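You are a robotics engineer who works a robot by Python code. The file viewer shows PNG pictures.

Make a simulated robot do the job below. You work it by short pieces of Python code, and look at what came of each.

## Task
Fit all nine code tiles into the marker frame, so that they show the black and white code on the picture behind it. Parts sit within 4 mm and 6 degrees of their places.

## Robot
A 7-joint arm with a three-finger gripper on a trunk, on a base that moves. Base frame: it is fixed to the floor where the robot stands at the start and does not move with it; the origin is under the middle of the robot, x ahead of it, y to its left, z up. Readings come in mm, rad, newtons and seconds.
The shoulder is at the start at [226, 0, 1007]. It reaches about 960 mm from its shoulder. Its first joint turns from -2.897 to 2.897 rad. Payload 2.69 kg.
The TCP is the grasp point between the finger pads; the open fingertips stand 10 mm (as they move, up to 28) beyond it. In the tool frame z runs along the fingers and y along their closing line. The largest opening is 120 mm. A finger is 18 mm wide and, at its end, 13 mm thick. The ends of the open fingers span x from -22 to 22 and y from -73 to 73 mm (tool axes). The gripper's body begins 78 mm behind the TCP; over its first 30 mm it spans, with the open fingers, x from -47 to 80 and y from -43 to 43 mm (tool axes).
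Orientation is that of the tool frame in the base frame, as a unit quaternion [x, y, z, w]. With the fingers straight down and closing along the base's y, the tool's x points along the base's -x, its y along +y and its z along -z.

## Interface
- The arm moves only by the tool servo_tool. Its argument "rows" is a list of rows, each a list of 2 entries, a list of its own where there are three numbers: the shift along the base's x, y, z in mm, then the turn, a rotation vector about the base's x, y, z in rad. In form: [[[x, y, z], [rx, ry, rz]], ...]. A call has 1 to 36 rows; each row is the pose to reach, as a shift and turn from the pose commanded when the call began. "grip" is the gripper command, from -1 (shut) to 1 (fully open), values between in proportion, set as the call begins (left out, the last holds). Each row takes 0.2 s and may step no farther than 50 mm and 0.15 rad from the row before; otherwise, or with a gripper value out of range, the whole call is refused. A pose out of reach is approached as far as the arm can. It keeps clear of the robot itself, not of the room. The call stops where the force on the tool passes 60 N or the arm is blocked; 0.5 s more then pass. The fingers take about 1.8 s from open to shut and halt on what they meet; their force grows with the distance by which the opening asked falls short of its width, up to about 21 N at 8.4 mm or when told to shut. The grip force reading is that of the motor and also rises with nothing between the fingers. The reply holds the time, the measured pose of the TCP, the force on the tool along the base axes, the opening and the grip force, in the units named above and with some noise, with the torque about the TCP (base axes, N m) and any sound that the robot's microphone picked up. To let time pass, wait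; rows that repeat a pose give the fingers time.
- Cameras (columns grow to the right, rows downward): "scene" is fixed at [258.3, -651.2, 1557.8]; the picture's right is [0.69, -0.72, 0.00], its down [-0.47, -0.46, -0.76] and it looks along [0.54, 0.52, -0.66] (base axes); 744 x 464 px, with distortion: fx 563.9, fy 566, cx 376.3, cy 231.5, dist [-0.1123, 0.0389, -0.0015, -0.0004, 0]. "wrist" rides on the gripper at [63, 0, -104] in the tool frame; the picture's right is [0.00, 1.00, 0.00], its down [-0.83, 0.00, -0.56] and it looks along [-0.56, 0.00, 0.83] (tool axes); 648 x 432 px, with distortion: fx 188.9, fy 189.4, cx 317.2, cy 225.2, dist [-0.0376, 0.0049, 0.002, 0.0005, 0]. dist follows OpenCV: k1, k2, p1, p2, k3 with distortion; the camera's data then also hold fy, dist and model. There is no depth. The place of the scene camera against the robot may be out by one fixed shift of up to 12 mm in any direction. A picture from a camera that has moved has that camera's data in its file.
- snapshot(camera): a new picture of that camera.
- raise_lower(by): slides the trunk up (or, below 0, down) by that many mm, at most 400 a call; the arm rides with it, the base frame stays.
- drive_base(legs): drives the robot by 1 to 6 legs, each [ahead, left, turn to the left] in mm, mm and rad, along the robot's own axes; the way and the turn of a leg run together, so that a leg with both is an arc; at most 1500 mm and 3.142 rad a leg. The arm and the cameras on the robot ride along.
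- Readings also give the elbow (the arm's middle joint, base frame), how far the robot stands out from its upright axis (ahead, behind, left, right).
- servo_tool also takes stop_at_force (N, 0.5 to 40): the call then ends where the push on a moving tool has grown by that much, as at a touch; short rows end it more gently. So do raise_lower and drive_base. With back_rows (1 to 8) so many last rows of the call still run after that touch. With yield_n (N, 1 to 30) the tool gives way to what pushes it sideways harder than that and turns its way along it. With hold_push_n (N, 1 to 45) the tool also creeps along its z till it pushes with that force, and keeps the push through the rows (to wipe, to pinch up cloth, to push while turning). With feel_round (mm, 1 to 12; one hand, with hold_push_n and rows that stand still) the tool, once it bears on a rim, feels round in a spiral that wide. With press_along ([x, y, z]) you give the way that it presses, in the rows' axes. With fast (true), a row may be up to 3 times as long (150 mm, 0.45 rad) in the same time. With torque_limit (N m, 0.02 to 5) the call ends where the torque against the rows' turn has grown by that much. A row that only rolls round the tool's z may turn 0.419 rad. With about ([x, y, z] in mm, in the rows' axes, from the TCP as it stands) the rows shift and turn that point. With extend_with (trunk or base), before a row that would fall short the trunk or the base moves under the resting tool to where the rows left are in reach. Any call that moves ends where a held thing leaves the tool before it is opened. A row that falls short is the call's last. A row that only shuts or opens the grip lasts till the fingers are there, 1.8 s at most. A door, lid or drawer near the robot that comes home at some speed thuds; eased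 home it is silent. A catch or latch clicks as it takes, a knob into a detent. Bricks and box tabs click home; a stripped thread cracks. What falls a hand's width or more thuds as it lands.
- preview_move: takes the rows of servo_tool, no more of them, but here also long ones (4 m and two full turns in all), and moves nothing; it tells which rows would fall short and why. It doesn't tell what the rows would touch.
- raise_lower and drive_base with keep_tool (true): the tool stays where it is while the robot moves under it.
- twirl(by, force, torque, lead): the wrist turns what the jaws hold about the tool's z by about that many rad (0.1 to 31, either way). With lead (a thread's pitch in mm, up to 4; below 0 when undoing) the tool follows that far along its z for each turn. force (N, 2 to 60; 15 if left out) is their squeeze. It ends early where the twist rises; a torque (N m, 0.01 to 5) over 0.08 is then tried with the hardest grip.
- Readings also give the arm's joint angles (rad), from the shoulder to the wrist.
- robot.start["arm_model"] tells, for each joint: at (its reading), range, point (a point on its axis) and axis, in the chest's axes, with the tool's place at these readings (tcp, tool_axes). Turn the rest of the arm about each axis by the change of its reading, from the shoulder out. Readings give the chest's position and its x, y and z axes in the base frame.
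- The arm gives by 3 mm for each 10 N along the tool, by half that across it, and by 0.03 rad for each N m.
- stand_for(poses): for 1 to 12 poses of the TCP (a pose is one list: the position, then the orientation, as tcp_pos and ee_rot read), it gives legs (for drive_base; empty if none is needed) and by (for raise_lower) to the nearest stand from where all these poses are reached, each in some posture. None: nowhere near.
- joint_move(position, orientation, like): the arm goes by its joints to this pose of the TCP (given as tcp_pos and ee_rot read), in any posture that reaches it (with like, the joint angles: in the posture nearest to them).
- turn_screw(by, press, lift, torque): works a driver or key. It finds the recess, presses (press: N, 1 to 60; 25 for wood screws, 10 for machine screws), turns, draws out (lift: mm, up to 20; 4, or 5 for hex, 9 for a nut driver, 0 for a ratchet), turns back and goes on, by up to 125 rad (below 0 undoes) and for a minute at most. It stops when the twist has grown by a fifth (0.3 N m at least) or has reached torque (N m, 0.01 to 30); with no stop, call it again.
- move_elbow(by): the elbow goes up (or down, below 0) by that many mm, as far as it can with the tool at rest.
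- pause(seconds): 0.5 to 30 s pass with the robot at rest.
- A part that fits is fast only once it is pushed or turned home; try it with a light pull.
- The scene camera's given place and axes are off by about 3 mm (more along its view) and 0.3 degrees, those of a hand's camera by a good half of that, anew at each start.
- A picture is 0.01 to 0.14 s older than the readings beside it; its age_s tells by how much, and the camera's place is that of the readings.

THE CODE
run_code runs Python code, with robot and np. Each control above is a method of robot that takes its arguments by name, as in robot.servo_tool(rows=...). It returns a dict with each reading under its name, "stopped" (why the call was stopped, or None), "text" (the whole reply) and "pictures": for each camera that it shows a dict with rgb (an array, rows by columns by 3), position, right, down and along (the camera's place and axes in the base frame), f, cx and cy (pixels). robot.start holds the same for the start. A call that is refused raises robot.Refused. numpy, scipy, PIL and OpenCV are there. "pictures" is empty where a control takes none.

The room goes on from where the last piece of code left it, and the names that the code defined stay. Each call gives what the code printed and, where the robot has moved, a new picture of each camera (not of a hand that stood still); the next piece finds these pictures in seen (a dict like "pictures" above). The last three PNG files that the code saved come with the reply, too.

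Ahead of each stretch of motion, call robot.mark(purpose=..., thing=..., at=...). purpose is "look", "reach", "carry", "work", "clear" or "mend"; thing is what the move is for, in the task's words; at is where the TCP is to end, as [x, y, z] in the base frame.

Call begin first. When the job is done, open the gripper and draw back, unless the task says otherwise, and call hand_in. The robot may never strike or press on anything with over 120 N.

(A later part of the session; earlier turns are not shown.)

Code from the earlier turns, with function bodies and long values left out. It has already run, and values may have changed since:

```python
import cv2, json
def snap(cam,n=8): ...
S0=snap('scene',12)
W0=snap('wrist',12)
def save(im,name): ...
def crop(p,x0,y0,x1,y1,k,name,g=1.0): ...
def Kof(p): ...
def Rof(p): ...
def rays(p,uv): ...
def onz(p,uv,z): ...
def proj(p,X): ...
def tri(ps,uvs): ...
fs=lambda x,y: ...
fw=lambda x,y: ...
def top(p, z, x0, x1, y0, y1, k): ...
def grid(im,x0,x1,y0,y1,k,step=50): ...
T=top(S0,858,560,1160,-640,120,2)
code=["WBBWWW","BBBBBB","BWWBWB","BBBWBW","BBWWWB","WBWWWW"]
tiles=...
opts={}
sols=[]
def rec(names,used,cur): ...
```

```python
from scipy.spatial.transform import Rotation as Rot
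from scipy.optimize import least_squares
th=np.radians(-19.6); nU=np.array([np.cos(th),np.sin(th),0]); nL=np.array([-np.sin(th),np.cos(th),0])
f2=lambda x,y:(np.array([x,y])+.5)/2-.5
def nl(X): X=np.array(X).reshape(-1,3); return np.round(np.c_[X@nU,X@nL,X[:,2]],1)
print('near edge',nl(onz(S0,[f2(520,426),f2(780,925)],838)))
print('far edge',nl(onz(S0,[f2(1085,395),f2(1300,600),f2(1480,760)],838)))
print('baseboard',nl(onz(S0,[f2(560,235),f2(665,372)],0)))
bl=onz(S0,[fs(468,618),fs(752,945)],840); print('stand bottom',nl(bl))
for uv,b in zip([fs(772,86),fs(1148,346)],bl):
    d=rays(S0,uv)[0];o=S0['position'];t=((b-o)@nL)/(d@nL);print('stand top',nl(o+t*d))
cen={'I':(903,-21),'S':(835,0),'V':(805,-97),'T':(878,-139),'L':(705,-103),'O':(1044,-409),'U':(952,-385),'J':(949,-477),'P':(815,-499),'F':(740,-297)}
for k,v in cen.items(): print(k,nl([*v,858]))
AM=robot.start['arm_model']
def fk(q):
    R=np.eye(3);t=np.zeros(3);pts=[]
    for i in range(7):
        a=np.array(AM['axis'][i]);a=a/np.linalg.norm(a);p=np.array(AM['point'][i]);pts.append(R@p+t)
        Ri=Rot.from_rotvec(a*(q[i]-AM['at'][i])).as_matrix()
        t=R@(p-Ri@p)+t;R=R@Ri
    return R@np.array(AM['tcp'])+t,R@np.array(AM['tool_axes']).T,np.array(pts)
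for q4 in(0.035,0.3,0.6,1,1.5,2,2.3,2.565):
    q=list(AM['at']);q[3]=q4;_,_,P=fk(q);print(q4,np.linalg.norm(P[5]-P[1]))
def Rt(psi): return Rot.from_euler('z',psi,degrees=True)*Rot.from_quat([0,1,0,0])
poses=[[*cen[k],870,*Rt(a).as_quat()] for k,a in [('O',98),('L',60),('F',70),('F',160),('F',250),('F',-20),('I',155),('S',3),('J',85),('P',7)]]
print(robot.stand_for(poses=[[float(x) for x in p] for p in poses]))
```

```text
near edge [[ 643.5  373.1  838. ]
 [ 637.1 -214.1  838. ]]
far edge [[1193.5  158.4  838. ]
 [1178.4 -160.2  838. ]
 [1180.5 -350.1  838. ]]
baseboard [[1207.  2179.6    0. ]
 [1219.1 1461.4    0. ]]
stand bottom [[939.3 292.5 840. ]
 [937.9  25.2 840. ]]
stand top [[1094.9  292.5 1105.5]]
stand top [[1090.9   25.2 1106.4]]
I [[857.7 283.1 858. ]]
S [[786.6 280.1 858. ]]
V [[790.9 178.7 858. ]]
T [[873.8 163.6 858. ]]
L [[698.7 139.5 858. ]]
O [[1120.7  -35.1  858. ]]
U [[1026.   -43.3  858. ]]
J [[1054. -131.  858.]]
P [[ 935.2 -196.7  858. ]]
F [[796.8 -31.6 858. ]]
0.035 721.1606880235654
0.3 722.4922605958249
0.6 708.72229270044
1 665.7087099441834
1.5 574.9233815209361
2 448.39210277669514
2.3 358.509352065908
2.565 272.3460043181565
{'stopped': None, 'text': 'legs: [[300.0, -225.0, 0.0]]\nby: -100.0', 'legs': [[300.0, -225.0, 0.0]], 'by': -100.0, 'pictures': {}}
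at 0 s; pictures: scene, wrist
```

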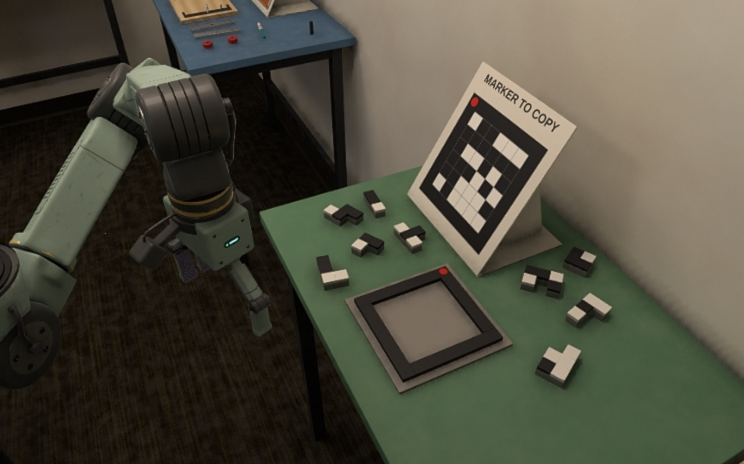

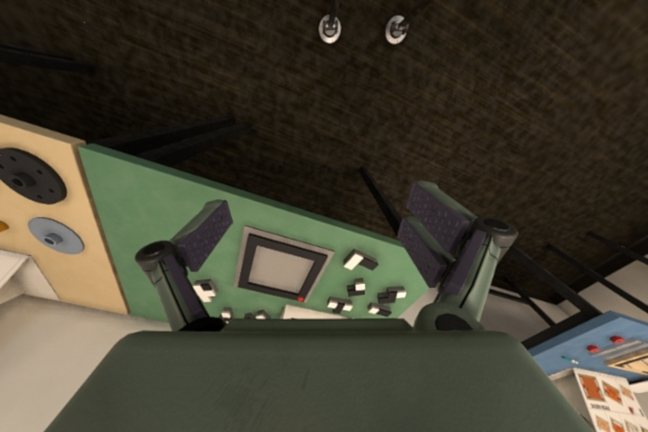

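```python
sol=sols[0]; PITCH=22.
owner={c:n for n,o in sol.items() for c in o[3]}
# frame coords: a = along nU, b = along nL, origin frame centre
cc=lambda r,c:np.array([(2.5-r)*PITCH,(2.5-c)*PITCH])
ang0={'I':-25,'S':3,'V':9,'T':-15,'L':-31,'O':8,'U':23,'J':-5,'P':7}
def grips(n):
    out=[]
    C=np.array([cc(*c) for c in sol[n][3]])
    for m in range(4):   # tool yaw rel. frame = 90*m
        a=np.radians(90*m); ty=np.array([-np.sin(a),np.cos(a)]).round(); tx=-np.array([np.cos(a),np.sin(a)]).round()
        X=C@tx;Y=C@ty
        for x0 in np.arange(X.min()-6,X.max()+6.1,1.):
            def contact(lo,hi,sg):
                ov=np.minimum(hi,X+11)-np.maximum(lo,X-11); near=ov>-2.5
                if not near.any(): return None,0
                d=(sg*Y[near]).max(); return sg*(d+11),ov[(ov>0)&(sg*Y==d)].sum()
            yt,ot=contact(x0-9,x0+9,-1); y1,o1=contact(x0+4,x0+22,1); y2,o2=contact(x0-22,x0-4,1)
            if ot<13 or o1<6 or o2<6 or y1!=y2: continue
            need=set();rim=False
            for (lo,hi,ya,yb) in[(x0-9,x0+9,yt-18,yt-1),(x0-22,x0+22,y1+1,y1+18)]:
                for r in range(-1,7):
                    for c in range(-1,7):
                        p=cc(r,c);px=p@tx;py=p@ty
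                        if px+11>lo-1.9 and px-11<hi+1.9 and py+11>ya and py-11<yb:
                            if (r,c) in owner: need.add(owner[(r,c)])
            need.discard(n)
            out.append(dict(m=m,ctr=tx*x0+ty*(yt+y1)/2,w=y1-yt,off=abs(x0-X.mean()),need=frozenset(need),ov=(ot,o1,o2)))
    return out
G={n:grips(n) for n in tiles}
for n in G:
    best={}
    for g in G[n]:
        k=(g['m'],g['need'],g['w']); sc=g['off']*.3-min(g['ov'][1:])-g['ov'][0]
        if k not in best or sc<best[k][0]: best[k]=(sc,g)
    for k,(sc,g) in best.items():
        pl=-19.6+90*g['m']; pk=(ang0[n]+90*(g['m']-sol[n][0]))%360
        print(n,'pick',pk,'place',round(pl),'w',g['w'],'ctr',g['ctr'],'off',round(g['off'],1),'ov',np.array(g['ov']),'before',sorted(g['need']))
p0=np.array(robot.start['tcp_pos']); sh=np.array([173,-179,0])
def pv(wps):
    rows=[[list(map(float,np.array(p)-sh-p0)),[0,0,float(np.radians(a))]] for p,a in wps]
    r=robot.preview_move(rows=rows); print(r['text'])
pv([((740,-297,950),0),((740,-297,870),-20),((740,-297,870),-50),((740,-297,870),-80),((740,-297,870),-110)])
pv([((740,-297,950),90),((740,-297,870),170),((740,-297,870),250),((740,-297,870),280),((740,-297,870),310),((740,-297,870),340)])
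pv([((740,-297,950),50),((1044,-409,950),98),((1044,-409,870),98),((1044,-409,870),8)])
```

```text
ctr [-11.  55.] off 22.0 ov [18. 18.  7.] before ['T']
I pick 65 place -20 w 22.0 ctr [-32.  55.] off 1.0 ov [18. 18. 18.] before ['T', 'V']
I pick 65 place -20 w 22.0 ctr [-33.  55.] off 0.0 ov [18. 18. 18.] before ['V']
I pick 155 place 70 w 66.0 ctr [-33.  55.] off 0.0 ov [18.  7.  7.] before ['U']
I pick 245 place 160 w 22.0 ctr [-46.  55.] off 13.0 ov [18. 18. 16.] before ['V']
I pick 245 place 160 w 22.0 ctr [-33.  55.] off 0.0 ov [18. 18. 18.] before ['T', 'V']
I pick 245 place 160 w 22.0 ctr [-23.  55.] off 10.0 ov [18. 18. 18.] before ['T', 'U', 'V']
I pick 335 place 250 w 66.0 ctr [-33.  55.] off 0.0 ov [18.  7.  7.] before ['U']
S pick 183 place -20 w 44.0 ctr [32. 22.] off 12.0 ov [18.  6.  8.] before ['O', 'U']
S pick 273 place 70 w 22.0 ctr [33. 34.] off 23.0 ov [18. 18.  6.] before ['T', 'U']
S pick 273 place 70 w 44.0 ctr [44. 13.] off 2.0 ov [18.  9. 18.] before ['O', 'T', 'U']
S pick 3 place 160 w 44.0 ctr [56. -0.] off 12.0 ov [18.  6.  8.] before ['L', 'O', 'U']
S pick 93 place 250 w 22.0 ctr [ 55. -12.] off 23.0 ov [18. 18.  6.] before ['O']
S pick 93 place 250 w 44.0 ctr [44.  9.] off 2.0 ov [18.  9. 18.] before ['O', 'T']
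S pick 93 place 250 w 44.0 ctr [44. 11.] off 0.0 ov [18.  7. 18.] before ['T']
S pick 93 place 250 w 44.0 ctr [44. 12.] off 1.0 ov [18.  6. 18.] before ['T', 'U']
V pick 279 place -20 w 22.0 ctr [-32.  33.] off 15.7 ov [18. 18.  6.] before ['I', 'T']
V pick 279 place -20 w 44.0 ctr [-48.  22.] off 0.3 ov [13. 14. 18.] before ['I', 'P']
V pick 9 place 70 w 44.0 ctr [-44.  34.] off 8.3 ov [18. 18.  6.] before ['I', 'T']
V pick 9 place 70 w 44.0 ctr [-44.  26.] off 0.3 ov [13. 18. 14.] before ['T']
V pick 9 place 70 w 22.0 ctr [-55.  10.] off 15.7 ov [18.  6. 18.] before ['P', 'T']
V pick 99 place 160 w 44.0 ctr [-55.  22.] off 7.3 ov [18.  7.  7.] before ['I', 'P']
V pick 189 place 250 w 44.0 ctr [-44.  33.] off 7.3 ov [18.  7.  7.] before ['I', 'T']
T pick 255 place -20 w 44.0 ctr [-10.  22.] off 1.0 ov [18.  8.  6.] before ['I', 'O', 'P', 'U']
T pick 255 place -20 w 44.0 ctr [-11.  22.] off 0.0 ov [18.  7.  7.] before ['I', 'P', 'U']
T pick 345 place 70 w 66.0 ctr [-11.  11.] off 5.5 ov [18.  7.  7.] before ['P', 'S', 'V']
T pick 345 place 70 w 66.0 ctr [-11.  10.] off 6.5 ov [18.  6.  8.] before ['O', 'P', 'S', 'V']
T pick 75 place 160 w 22.0 ctr [-34.  11.] off 23.0 ov [18. 18.  6.] before ['P', 'V']
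T pick 75 place 160 w 44.0 ctr [-11.  22.] off 0.0 ov [18. 18. 18.] before ['I', 'O', 'P']
T pick 75 place 160 w 44.0 ctr [-10.  22.] off 1.0 ov [18. 18. 18.] before ['I', 'O', 'P', 'U']
T pick 75 place 160 w 22.0 ctr [12. 11.] off 23.0 ov [18.  6. 18.] before ['O', 'P', 'S', 'U']
T pick 165 place 250 w 66.0 ctr [-11.  10.] off 6.5 ov [18.  8.  6.] before ['O', 'P', 'S', 'V']
T pick 165 place 250 w 66.0 ctr [-11.  11.] off 5.5 ov [18.  7.  7.] before ['O', 'S', 'V']
L pick 239 place -20 w 44.0 ctr [ 55. -44.] off 16.5 ov [18.  7.  7.] before ['O', 'S']
L pick 239 place -20 w 22.0 ctr [ 19. -55.] off 19.5 ov [18. 15. 18.] before ['O', 'P']
L pick 329 place 70 w 66.0 ctr [ 33. -55.] off 5.5 ov [18.  7.  7.] before ['J', 'P']
L pick 59 place 160 w 22.0 ctr [ 10. -55.] off 28.5 ov [18. 18.  6.] before ['O', 'P']
L pick 59 place 160 w 22.0 ctr [ 32. -55.] off 6.5 ov [18. 18. 18.] before ['O']
L pick 59 place 160 w 44.0 ctr [ 48. -44.] off 9.5 ov [13. 14. 18.] before ['O', 'S']
L pick 59 place 160 w 44.0 ctr [ 55. -44.] off 16.5 ov [18.  7. 18.] before ['S']
L pick 149 place 250 w 66.0 ctr [ 33. -55.] off 5.5 ov [18. 18.  7.] before ['J']
L pick 149 place 250 w 66.0 ctr [ 33. -50.] off 0.5 ov [15. 18. 12.] before ['J', 'P']
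L pick 149 place 250 w 22.0 ctr [ 55. -32.] off 17.5 ov [18.  6. 18.] before ['O']
O pick 98 place -20 w 44.0 ctr [ 22. -22.] off 0.0 ov [18. 18. 18.] before ['L', 'S', 'T']
O pick 98 place -20 w 44.0 ctr [ 10. -22.] off 12.0 ov [18.  6. 18.] before ['J', 'L', 'S', 'T']
O pick 188 place 70 w 44.0 ctr [ 22. -11.] off 11.0 ov [18. 18.  7.] before ['P', 'S', 'T']
O pick 188 place 70 w 44.0 ctr [ 22. -20.] off 2.0 ov [18. 18. 16.] before ['L', 'P', 'S', 'T']
O pick 188 place 70 w 44.0 ctr [ 22. -22.] off 0.0 ov [18. 18. 18.] before ['J', 'L', 'P', 'S', 'T']
O pick 188 place 70 w 44.0 ctr [ 22. -24.] off 2.0 ov [18. 16. 18.] before ['J', 'L', 'P', 'S']
O pick 188 place 70 w 44.0 ctr [ 22. -33.] off 11.0 ov [18.  7. 18.] before ['J', 'L', 'P']
O pick 278 place 160 w 44.0 ctr [ 11. -22.] off 11.0 ov [18. 18.  7.] before ['J', 'L', 'T']
O pick 278 place 160 w 44.0 ctr [ 22. -22.] off 0.0 ov [18. 18. 18.] before ['J', 'L', 'S', 'T']
O pick 278 place 160 w 44.0 ctr [ 24. -22.] off 2.0 ov [18. 16. 18.] before ['L', 'S', 'T']
O pick 278 place 160 w 44.0 ctr [ 33. -22.] off 11.0 ov [18.  7. 18.] before ['L', 'S']
O pick 8 place 250 w 44.0 ctr [ 22. -34.] off 12.0 ov [18. 18.  6.] before ['J', 'L', 'P', 'S']
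O pick 8 place 250 w 44.0 ctr [ 22. -22.] off 0.0 ov [18. 18. 18.] before ['L', 'P', 'S']
O pick 8 place 250 w 44.0 ctr [ 22. -10.] off 12.0 ov [18.  6. 18.] before ['L', 'P', 'S', 'T']
U pick 293 place -20 w 44.0 ctr [48. 44.] off 15.0 ov [13. 18. 14.] before ['S']
U pick 293 place -20 w 44.0 ctr [18. 44.] off 15.0 ov [13. 14. 18.] before ['S', 'T']
U pick 293 place -20 w 44.0 ctr [11. 44.] off 22.0 ov [18.  7. 18.] before ['T']
U pick 23 place 70 w 66.0 ctr [33. 44.] off 2.2 ov [18. 18. 18.] before ['I', 'T']
U pick 113 place 160 w 44.0 ctr [33. 44.] off 0.0 ov [18. 11. 11.] before ['S', 'T']
U pick 113 place 160 w 44.0 ctr [55. 44.] off 22.0 ov [18.  7.  7.] before ['S']
U pick 203 place 250 w 66.0 ctr [33. 33.] off 13.2 ov [18. 18.  7.] before ['T']
U pick 203 place 250 w 66.0 ctr [33. 44.] off 2.2 ov [18. 18. 18.] before ['I', 'T']
U pick 203 place 250 w 66.0 ctr [33. 55.] off 8.8 ov [18.  7. 18.] before ['I']
J pick 175 place -20 w 22.0 ctr [-19. -55.] off 19.5 ov [18. 18. 15.] before ['O', 'P']
J pick 175 place -20 w 44.0 ctr [-55. -44.] off 16.5 ov [18.  7.  7.] before ['P']
J pick 265 place 70 w 22.0 ctr [-55. -32.] off 17.5 ov [18. 18.  6.] before ['P']
J pick 265 place 70 w 66.0 ctr [-33. -49.] off 0.5 ov [14. 13. 18.] before ['L', 'O']
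J pick 265 place 70 w 66.0 ctr [-33. -55.] off 5.5 ov [18.  7. 18.] before ['L']
J pick 355 place 160 w 44.0 ctr [-48. -44.] off 9.5 ov [13. 18. 14.] before ['P']
J pick 355 place 160 w 22.0 ctr [-32. -55.] off 6.5 ov [18. 18. 18.] before ['P']
J pick 355 place 160 w 22.0 ctr [-10. -55.] off 28.5 ov [18.  6. 18.] before ['O', 'P']
J pick 85 place 250 w 66.0 ctr [-33. -55.] off 5.5 ov [18.  7.  7.] before ['L', 'O']
P pick 187 place -20 w 44.0 ctr [-10. -22.] off 18.6 ov [18. 18.  6.] before ['J', 'L', 'T']
P pick 187 place -20 w 44.0 ctr [-20. -22.] off 8.6 ov [18. 18. 16.] before ['J', 'T']
P pick 187 place -20 w 44.0 ctr [-29. -22.] off 0.4 ov [18. 18. 18.] before ['J', 'T', 'V']
P pick 187 place -20 w 22.0 ctr [-56. -11.] off 27.4 ov [18.  6. 18.] before ['J', 'T', 'V']
P pick 277 place 70 w 66.0 ctr [-33. -10.] off 9.8 ov [18.  8.  6.] before ['O', 'T']
P pick 277 place 70 w 66.0 ctr [-33. -11.] off 8.8 ov [18.  7.  7.] before ['O']
P pick 7 place 160 w 44.0 ctr [-34. -22.] off 5.4 ov [18. 18.  6.] before ['J', 'T', 'V']
P pick 7 place 160 w 44.0 ctr [-24. -22.] off 4.6 ov [18. 18. 16.] before ['J', 'T']
P pick 7 place 160 w 44.0 ctr [-22. -22.] off 6.6 ov [18. 18. 18.] before ['J', 'L', 'T']
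P pick 97 place 250 w 44.0 ctr [-22. -34.] off 14.2 ov [18. 18.  6.] before ['J', 'L', 'O']
P pick 97 place 250 w 66.0 ctr [-33. -18.] off 1.8 ov [13. 14. 18.] before ['O', 'T']
would fall short: row 5 (row 5: joint 6, 7 at its end (1 is at the shoulder); short by 1.0 mm and 0.506 rad; another posture of the arm reaches the last pose; with extend_with the robot looks for a place from which the rows are in reach)
would fall short: row 5, 6 (row 5: joint 2, 7 at its end (1 is at the shoulder); short by 2.0 mm and 0.541 rad; another posture of the arm reaches the last pose; with extend_with the robot looks for a place from which the rows are in reach)
every row is in reach
at 0 s; pictures: scene, wrist
```

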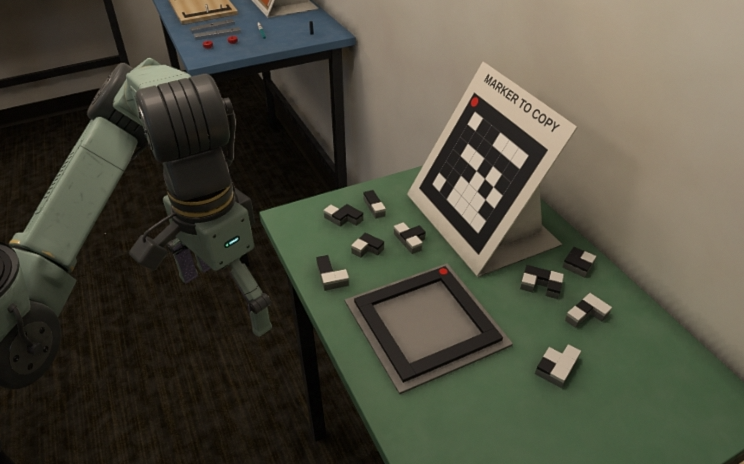

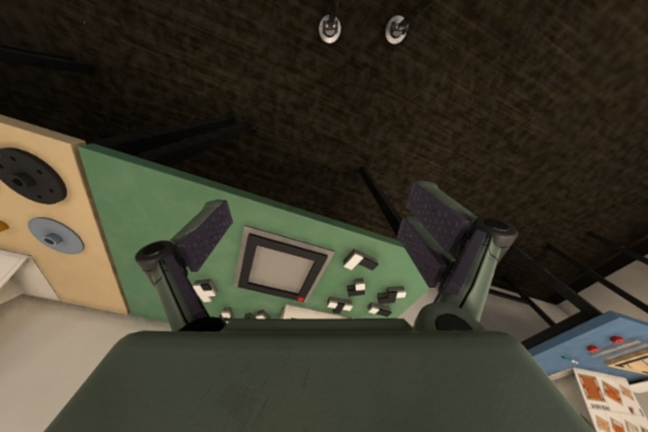

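```python
def grips2(n):
    out=[]
    C=np.array([cc(*c) for c in sol[n][3]])
    for m in range(4):
        a=np.radians(90*m); ty=np.array([-np.sin(a),np.cos(a)]).round(); tx=-np.array([np.cos(a),np.sin(a)]).round()
        X=C@tx;Y=C@ty
        pl=-19.6+90*m; pk=(ang0[n]+90*(m-sol[n][0]))%360
        if pk>285: pk-=360
        if pk<-35 or (n=='O' and pk not in(98,8)) or (n=='U' and pk not in(23,113)): continue
        for x0 in np.arange(X.min()-6,X.max()+6.1,1.):
            def contact(lo,hi,sg):
                ov=np.minimum(hi,X+11)-np.maximum(lo,X-11); near=ov>-2.5
                if not near.any(): return None,0
                d=(sg*Y[near]).max(); return sg*(d+11),ov[(ov>0)&(sg*Y==d)].sum()
            yt,ot=contact(x0-9,x0+9,-1); y1,o1=contact(x0+4,x0+22,1); y2,o2=contact(x0-22,x0-4,1)
            if ot<13 or o1<6 or o2<6 or y1!=y2: continue
            need=set()
            for (lo,hi,ya,yb) in[(x0-9,x0+9,yt-18,yt+1),(x0-22,x0+22,y1-1,y1+18)]:
                for (r,c) in owner:
                    p=cc(r,c);px=p@tx;py=p@ty
                    if px+11>lo-1.9 and px-11<hi+1.9 and py+11>ya and py-11<yb: need.add(owner[(r,c)])
            need.discard(n); off=abs(x0-X.mean())
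            cost=(off/15)**2+(18-min(o1,o2))/12+(18-ot)/6+(abs(pl-pk)>185)*2+(pk>270)*1.5
            out.append(dict(m=m,pk=pk,pl=pl,ctr=tx*x0+ty*(yt+y1)/2,w=y1-yt,off=off,need=frozenset(need),ov=np.array((ot,o1,o2)),cost=cost))
    return out
G={n:grips2(n) for n in tiles}
from functools import lru_cache
for DROP in(3,6,30):
    @lru_cache(None)
    def best(done):
        if len(done)==9: return 0,()
        b=(1e9,())
        for n in tiles:
            if n in done: continue
            c,i=min((g['cost']*(2 if g['need']&done else 1)+(DROP if g['need']&done else 0),i) for i,g in enumerate(G[n]))
            r=best(done|{n})
            if c+r[0]<b[0]: b=(c+r[0],((n,i,bool(G[n][i]['need']&done)),)+r[1])
        return b
    c,o=best(frozenset()); print(DROP,c)
    for n,i,d in o:
        g=G[n][i]; print('  ',n,'DROP' if d else '',g['pk'],round(g['pl']),g['w'],g['ctr'],g['off'].round(1),g['ov'],sorted(g['need']))
```

```text
3 10.516553086419751
   S  93 250 44.0 [44.  9.] 2.0 [18.  9. 18.] ['O', 'T', 'U']
   L  59 160 22.0 [ 32. -55.] 6.5 [18. 18. 18.] ['O']
   U  23 70 66.0 [33. 44.] 2.2 [18. 18. 18.] ['I', 'T']
   I  65 -20 22.0 [-33.  55.] 0.0 [18. 18. 18.] ['V']
   V  9 70 22.0 [-55.  10.] 15.7 [18.  6. 18.] ['P', 'T']
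   J  -5 160 22.0 [-32. -55.] 6.5 [18. 18. 18.] ['P']
   P  97 250 66.0 [-33. -11.] 8.8 [18.  7. 18.] ['O', 'T']
   T DROP 75 160 44.0 [-11.  22.] 0.0 [18. 18. 18.] ['I', 'O', 'P']
   O DROP 98 -20 44.0 [ 22. -22.] 0.0 [18. 18. 18.] ['L', 'P', 'S', 'T']
6 16.51655308641975
   S  93 250 44.0 [44.  9.] 2.0 [18.  9. 18.] ['O', 'T', 'U']
   L  59 160 22.0 [ 32. -55.] 6.5 [18. 18. 18.] ['O']
   U  23 70 66.0 [33. 44.] 2.2 [18. 18. 18.] ['I', 'T']
   I  65 -20 22.0 [-33.  55.] 0.0 [18. 18. 18.] ['V']
   V  9 70 22.0 [-55.  10.] 15.7 [18.  6. 18.] ['P', 'T']
   J  -5 160 22.0 [-32. -55.] 6.5 [18. 18. 18.] ['P']
   P  97 250 66.0 [-33. -11.] 8.8 [18.  7. 18.] ['O', 'T']
   T DROP 75 160 44.0 [-11.  22.] 0.0 [18. 18. 18.] ['I', 'O', 'P']
   O DROP 98 -20 44.0 [ 22. -22.] 0.0 [18. 18. 18.] ['L', 'P', 'S', 'T']
30 46.88815308641975
   I  65 -20 22.0 [-33.  55.] 0.0 [18. 18. 18.] ['V']
   V  9 70 22.0 [-55.  10.] 15.7 [18.  6. 18.] ['P', 'T']
   T  75 160 22.0 [12. 11.] 23.0 [18.  6. 18.] ['O', 'P', 'S', 'U']
   U  113 160 44.0 [54. 44.] 21.0 [18.  8.  6.] ['S']
   S  93 250 22.0 [ 55. -12.] 23.0 [18. 18.  6.] ['L', 'O']
   P  97 250 44.0 [-22. -34.] 14.2 [18. 18.  6.] ['J', 'L', 'O']
   J  265 70 66.0 [-33. -55.] 5.5 [18.  7. 18.] ['L']
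   L  59 160 22.0 [ 32. -55.] 6.5 [18. 18. 18.] ['O']
   O DROP 98 -20 44.0 [ 22. -22.] 0.0 [18. 18. 18.] ['L', 'P', 'S', 'T']
at 0 s; pictures: none, as the robot has not moved
```

```python
robot.mark(purpose="reach",thing="straight code tile",at=[903,-21,872])
r=robot.drive_base(legs=[[155,-245,0]])
print(r['text'])
S1=snap('scene',10); W1=snap('wrist',10)
print({k:v for k,v in S1.items() if k!='rgb'}); print({k:v for k,v in W1.items() if k!='rgb'})
```

```text
t: 2.6
tcp_pos: [608.9, -447.7, 1068.7]
ee_rot: [-0.001, 1.0, 0.0, -0.001]
contact_force: [0.0, 0.5, -0.2]
ft_torque: [-0.02, 0.0, 0.0]
gripper_width: 120.0
grasp_force: 0.0
joint angles: [-0.469, 1.967, 0.892, 2.079, 0.859, 1.895, 1.269]
elbow: [683.4, -121.0, 1167.1]
trunk travel left (down, up): [-584.0, 29.0]
robot x, y, heading: [156.3, -246.1, 0.002]
stands out: [601.0, 306.0, 306.0, 306.0]
chest position: [281.4, -243.1, 1007.5]
chest axes: [[1.0, 0.0034, 0.0002], [-0.0034, 1.0, -0.0002], [-0.0002, 0.0002, 1.0]]
{'position': array([ 258.3, -651.2, 1557.8]), 'right': array([ 0.6949, -0.7191,  0.    ]), 'down': array([-0.4714, -0.4556, -0.7551]), 'along': array([ 0.543 ,  0.5248, -0.6556]), 'f': 563.9, 'cx': 376.3, 'cy': 231.5, 'fy': 566.0, 'dist': array([-0.1123,  0.0389, -0.0015, -0.0004,  0.    ]), 'model': 'radial', 'age_s': 0.083}
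{'position': array([ 546.2, -447.8, 1171.8]), 'right': array([-0.0077,  1.    , -0.0012]), 'down': array([0.8309, 0.0071, 0.5563]), 'along': array([ 0.5563,  0.0033, -0.831 ]), 'f': 188.9, 'cx': 317.2, 'cy': 225.2, 'fy': 189.4, 'dist': array([-0.0376,  0.0049,  0.002 ,  0.0005,  0.    ]), 'model': 'radial', 'age_s': 0.047}
at 3 s; pictures: scene, wrist
```

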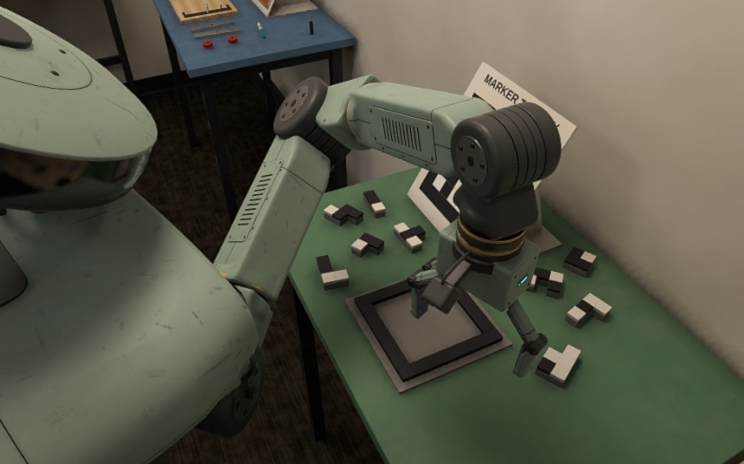

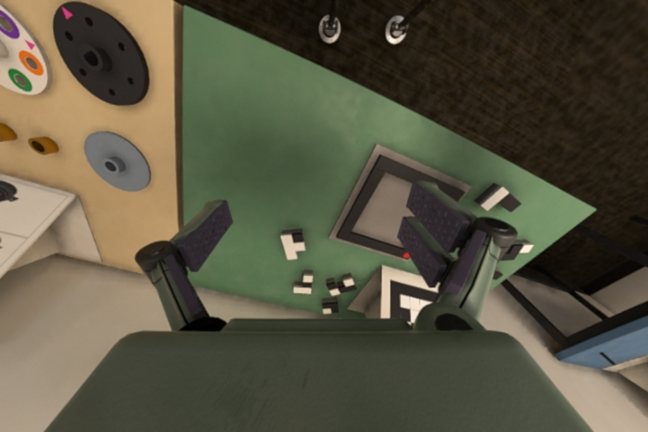

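```python
for i in range(5):
    q=robot.snapshot(camera='wrist'); p=q['pictures']['wrist']; print(q['taken'],p['position'],p['right'],p['along'],p['age_s'],p['rgb'][100,100])
def fkpose(r):
    t,R,P=fk(r['joint angles']); A=np.array(r['chest axes']).T
    return A@t+r['chest position'],Rot.from_matrix(A@R),P@A.T+r['chest position']
print(fkpose(r)[0],fkpose(r)[1].as_quat(), r['ee_rot'])
import os; print(os.listdir('.'))
```

```text
[ 546.2 -447.8 1171.8] [-0.0077  1.     -0.0012] [ 0.5563  0.0033 -0.831 ] 0.047 [159 133  97]
 [ 546.2 -447.8 1171.8] [-0.0077  1.     -0.0012] [ 0.5563  0.0033 -0.831 ] 0.047 [162 136  99]
 [ 546.2 -447.8 1171.8] [-0.0077  1.     -0.0012] [ 0.5563  0.0033 -0.831 ] 0.047 [166 138 102]
 [ 546.2 -447.8 1171.8] [-0.0077  1.     -0.0012] [ 0.5563  0.0033 -0.831 ] 0.047 [163 136 100]
 [ 546.2 -447.8 1171.8] [-0.0077  1.     -0.0012] [ 0.5563  0.0033 -0.831 ] 0.047 [157 130  95]
[ 609.32525121 -446.9812089  1067.9547501 ] [-1.58141211e-03  9.99998747e-01  5.71953240e-05  3.42966491e-05] [-0.001, 1.0, 0.0, -0.001]
['now.json', '.link', '.new', 'a.png', '.mark', 'c.png', '.shown', 'printed.txt', 'pics', 'b.png']
at 3 s; pictures: none, as the robot has not moved
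```

```python
from scipy.ndimage import gaussian_filter1d, map_coordinates
CMD={'p':np.array([609.0,-447.5,1068.2]),'psi':0.12}
LOG=[]
def gw(w): return float(np.clip(w/60-1,-1,1))
def path_rows(wps,v=45.,w=0.14,blend=12.,ease=True):
    P=np.array([[*CMD['p'],CMD['psi']]]+[[*p,a] for p,a in wps],float)
    seg=np.maximum(np.linalg.norm(np.diff(P[:,:3],axis=0),axis=1)/v,np.abs(np.radians(np.diff(P[:,3])))/w)+1e-9
    s=np.r_[0,np.cumsum(seg)];L=s[-1]
    u=np.linspace(0,L,2001);D=np.stack([np.interp(u,s,P[:,i]) for i in range(4)],1)
    if len(P)>2 and blend>0:
        sg=blend/v/L*2000;n=min(int(4*sg)+1,2000)
        E=np.vstack([2*D[0]-D[n:0:-1],D,2*D[-1]-D[-2:-n-2:-1]]);D=gaussian_filter1d(E,sg,axis=0,mode='nearest')[n:n+2001]
    N=1
    while True:
        k=np.arange(N)+.5;vel=np.minimum(1,np.minimum(k,N-k)/1.6) if ease else np.ones(N)
        if vel.sum()>=L: break
        N+=1
    t=np.cumsum(vel)/vel.sum()*L
    Q=np.stack([np.interp(t,u,D[:,i]) for i in range(4)],1);Q[-1]=P[-1]
    return [[[float(x) for x in q[:3]-P[0,:3]],[0.,0.,float(np.radians(q[3]-P[0,3]))]] for q in Q]
def psi_of(r,near):
    R=Rot.from_quat(r['ee_rot']).as_matrix();a=np.degrees(np.arctan2(-R[1,0],-R[0,0]));return near+(a-near+180)%360-180
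def show(r):
    R=Rot.from_quat(r['ee_rot']).as_matrix()
    print('t',r['t'],'tcp',r['tcp_pos'],'psi %.2f'%psi_of(r,CMD['psi']),'z-axis',R[:2,2].round(4),'cmd',CMD['p'].round(1),round(CMD['psi'],2),'F',r['contact_force'],'M',r['ft_torque'],'w',r['gripper_width'],'gf',r['grasp_force'],'stop',r['stopped'])
    print('   q',r['joint angles'],'elbow',r['elbow'],'chest',r['chest position'],[l for l in r['text'].split('\n') if l.split(':')[0] not in robot.start])
def go(wps,grip=None,hold=0,v=45.,w=0.14,blend=12.,ease=True,check=False,**kw):
    global last
    rows=path_rows(wps,v,w,blend,ease);rows+= [rows[-1]]*hold
    if check:
        t=robot.preview_move(rows=rows)['text']
        if 'every row' not in t: print(t); raise Exception('short')
    if grip is not None: kw['grip']=grip
    r=robot.servo_tool(rows=rows,**kw)
    if r['stopped']: CMD['p']=np.array(r['tcp_pos']);CMD['psi']=psi_of(r,wps[-1][1])
    else: CMD['p']=np.array(wps[-1][0],float);CMD['psi']=float(wps[-1][1])
    LOG.append(({k:v for k,v in r.items() if k!='pictures'},CMD['p'].copy(),CMD['psi']));last=r;show(r);return r
def wsnap(n=8):
    q=snap('wrist',n);q['r']=LOG[-1][0];q['cmd']=(CMD['p'].copy(),CMD['psi']);return q
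robot.mark(purpose="reach",thing="straight code tile",at=[903,-21,872])
go([((750,-262,955),30)],grip=gw(46),check=True)
W2=wsnap()
crop(W2,150,50,520,330,4,'a.png',0.75)
```

```text
t 4.8 tcp [751.5, -262.3, 954.3] psi 29.80 z-axis [-0.0019 -0.0005] cmd [ 750. -262.  955.] 30.0 F [-0.4, -0.2, -0.7] M [-0.02, -0.02, -0.03] w 45.6 gf 0.1 stop None
   q [-1.066, 1.819, 1.182, 2.122, 1.147, 1.758, 1.48] elbow [576.4, 44.1, 1110.9] chest [281.9, -243.8, 1006.7] ["joints allow a turn about the tool's z of: [1.571, -1.745]"]
at 5 s; pictures: scene, wrist, a.png
```

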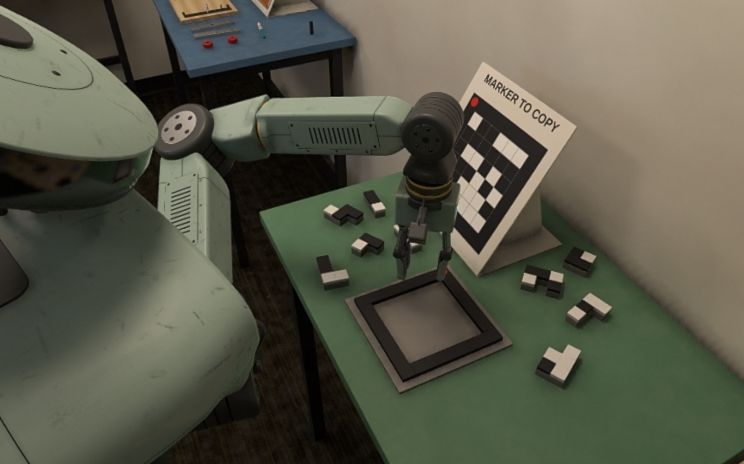

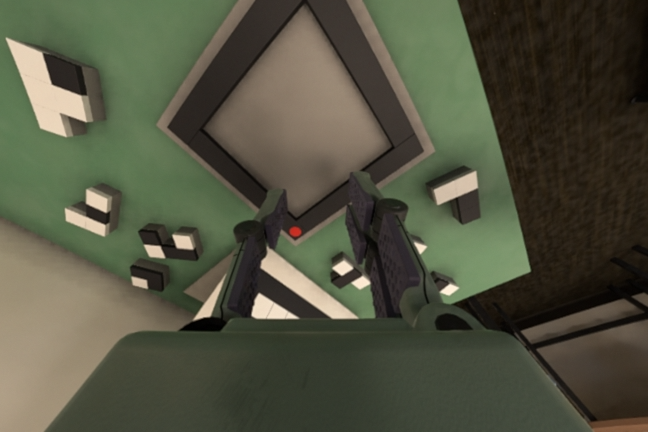

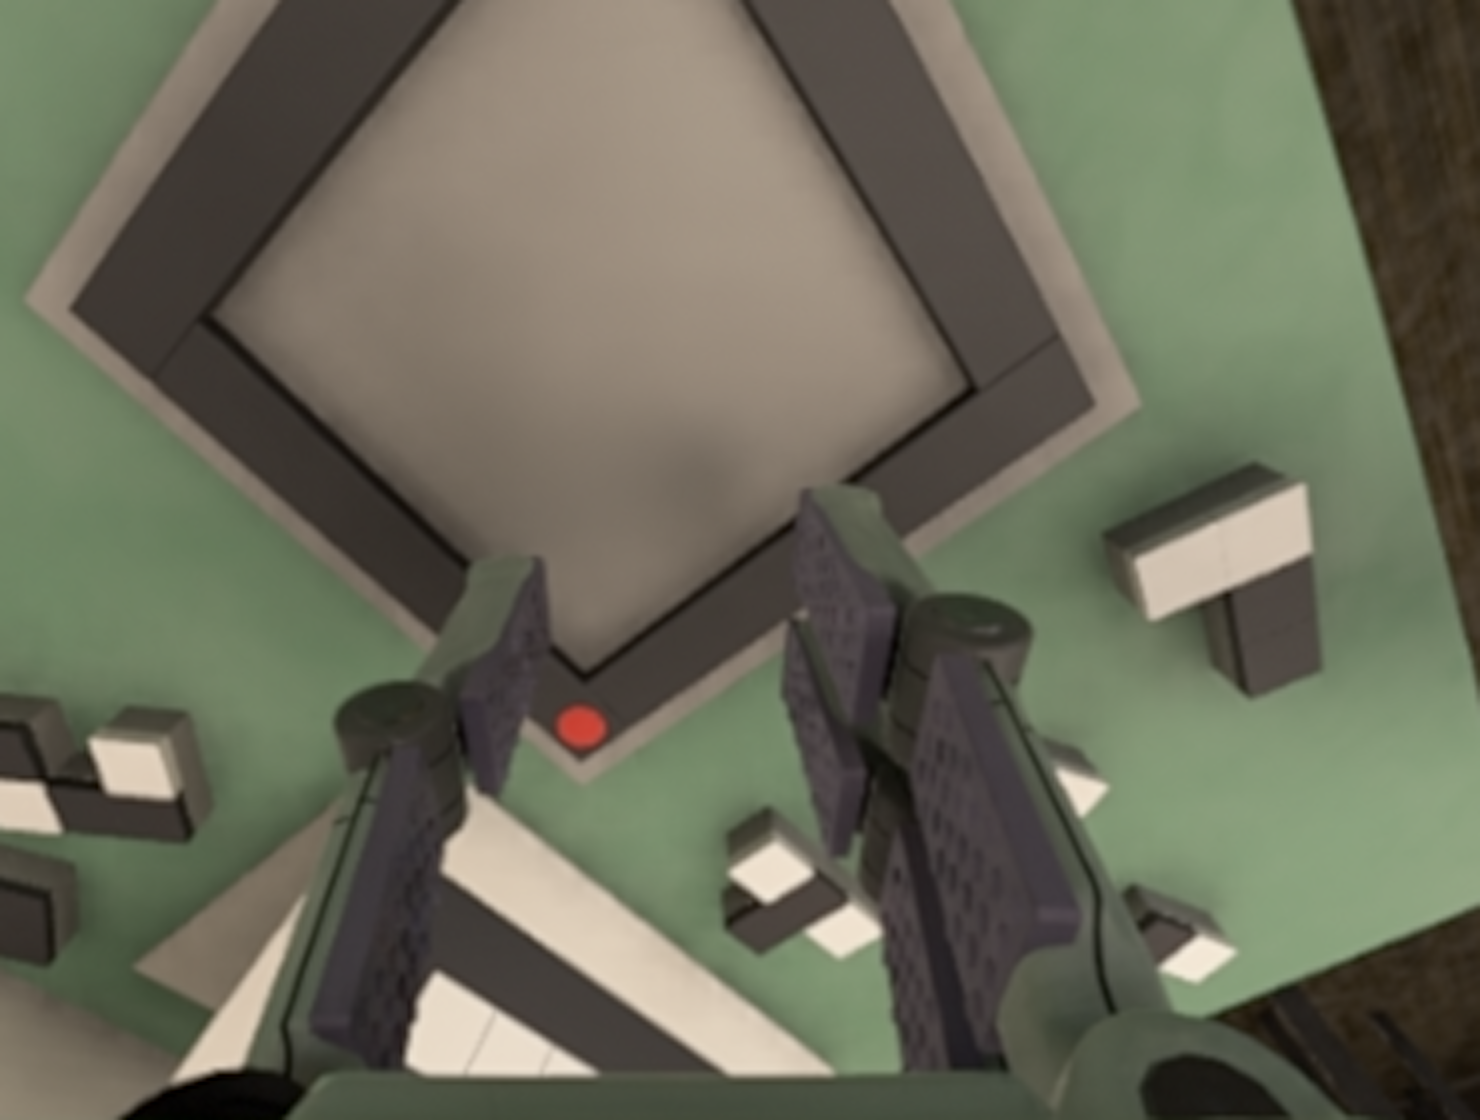

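```python
crop(W2,0,25,130,150,9,'a.png',0.7)
crop(W2,415,155,495,235,12,'b.png',0.7)
crop(W2,0,170,270,330,5,'c.png',0.7)
```

```text
at 5 s; pictures: a.png, b.png, c.png
```

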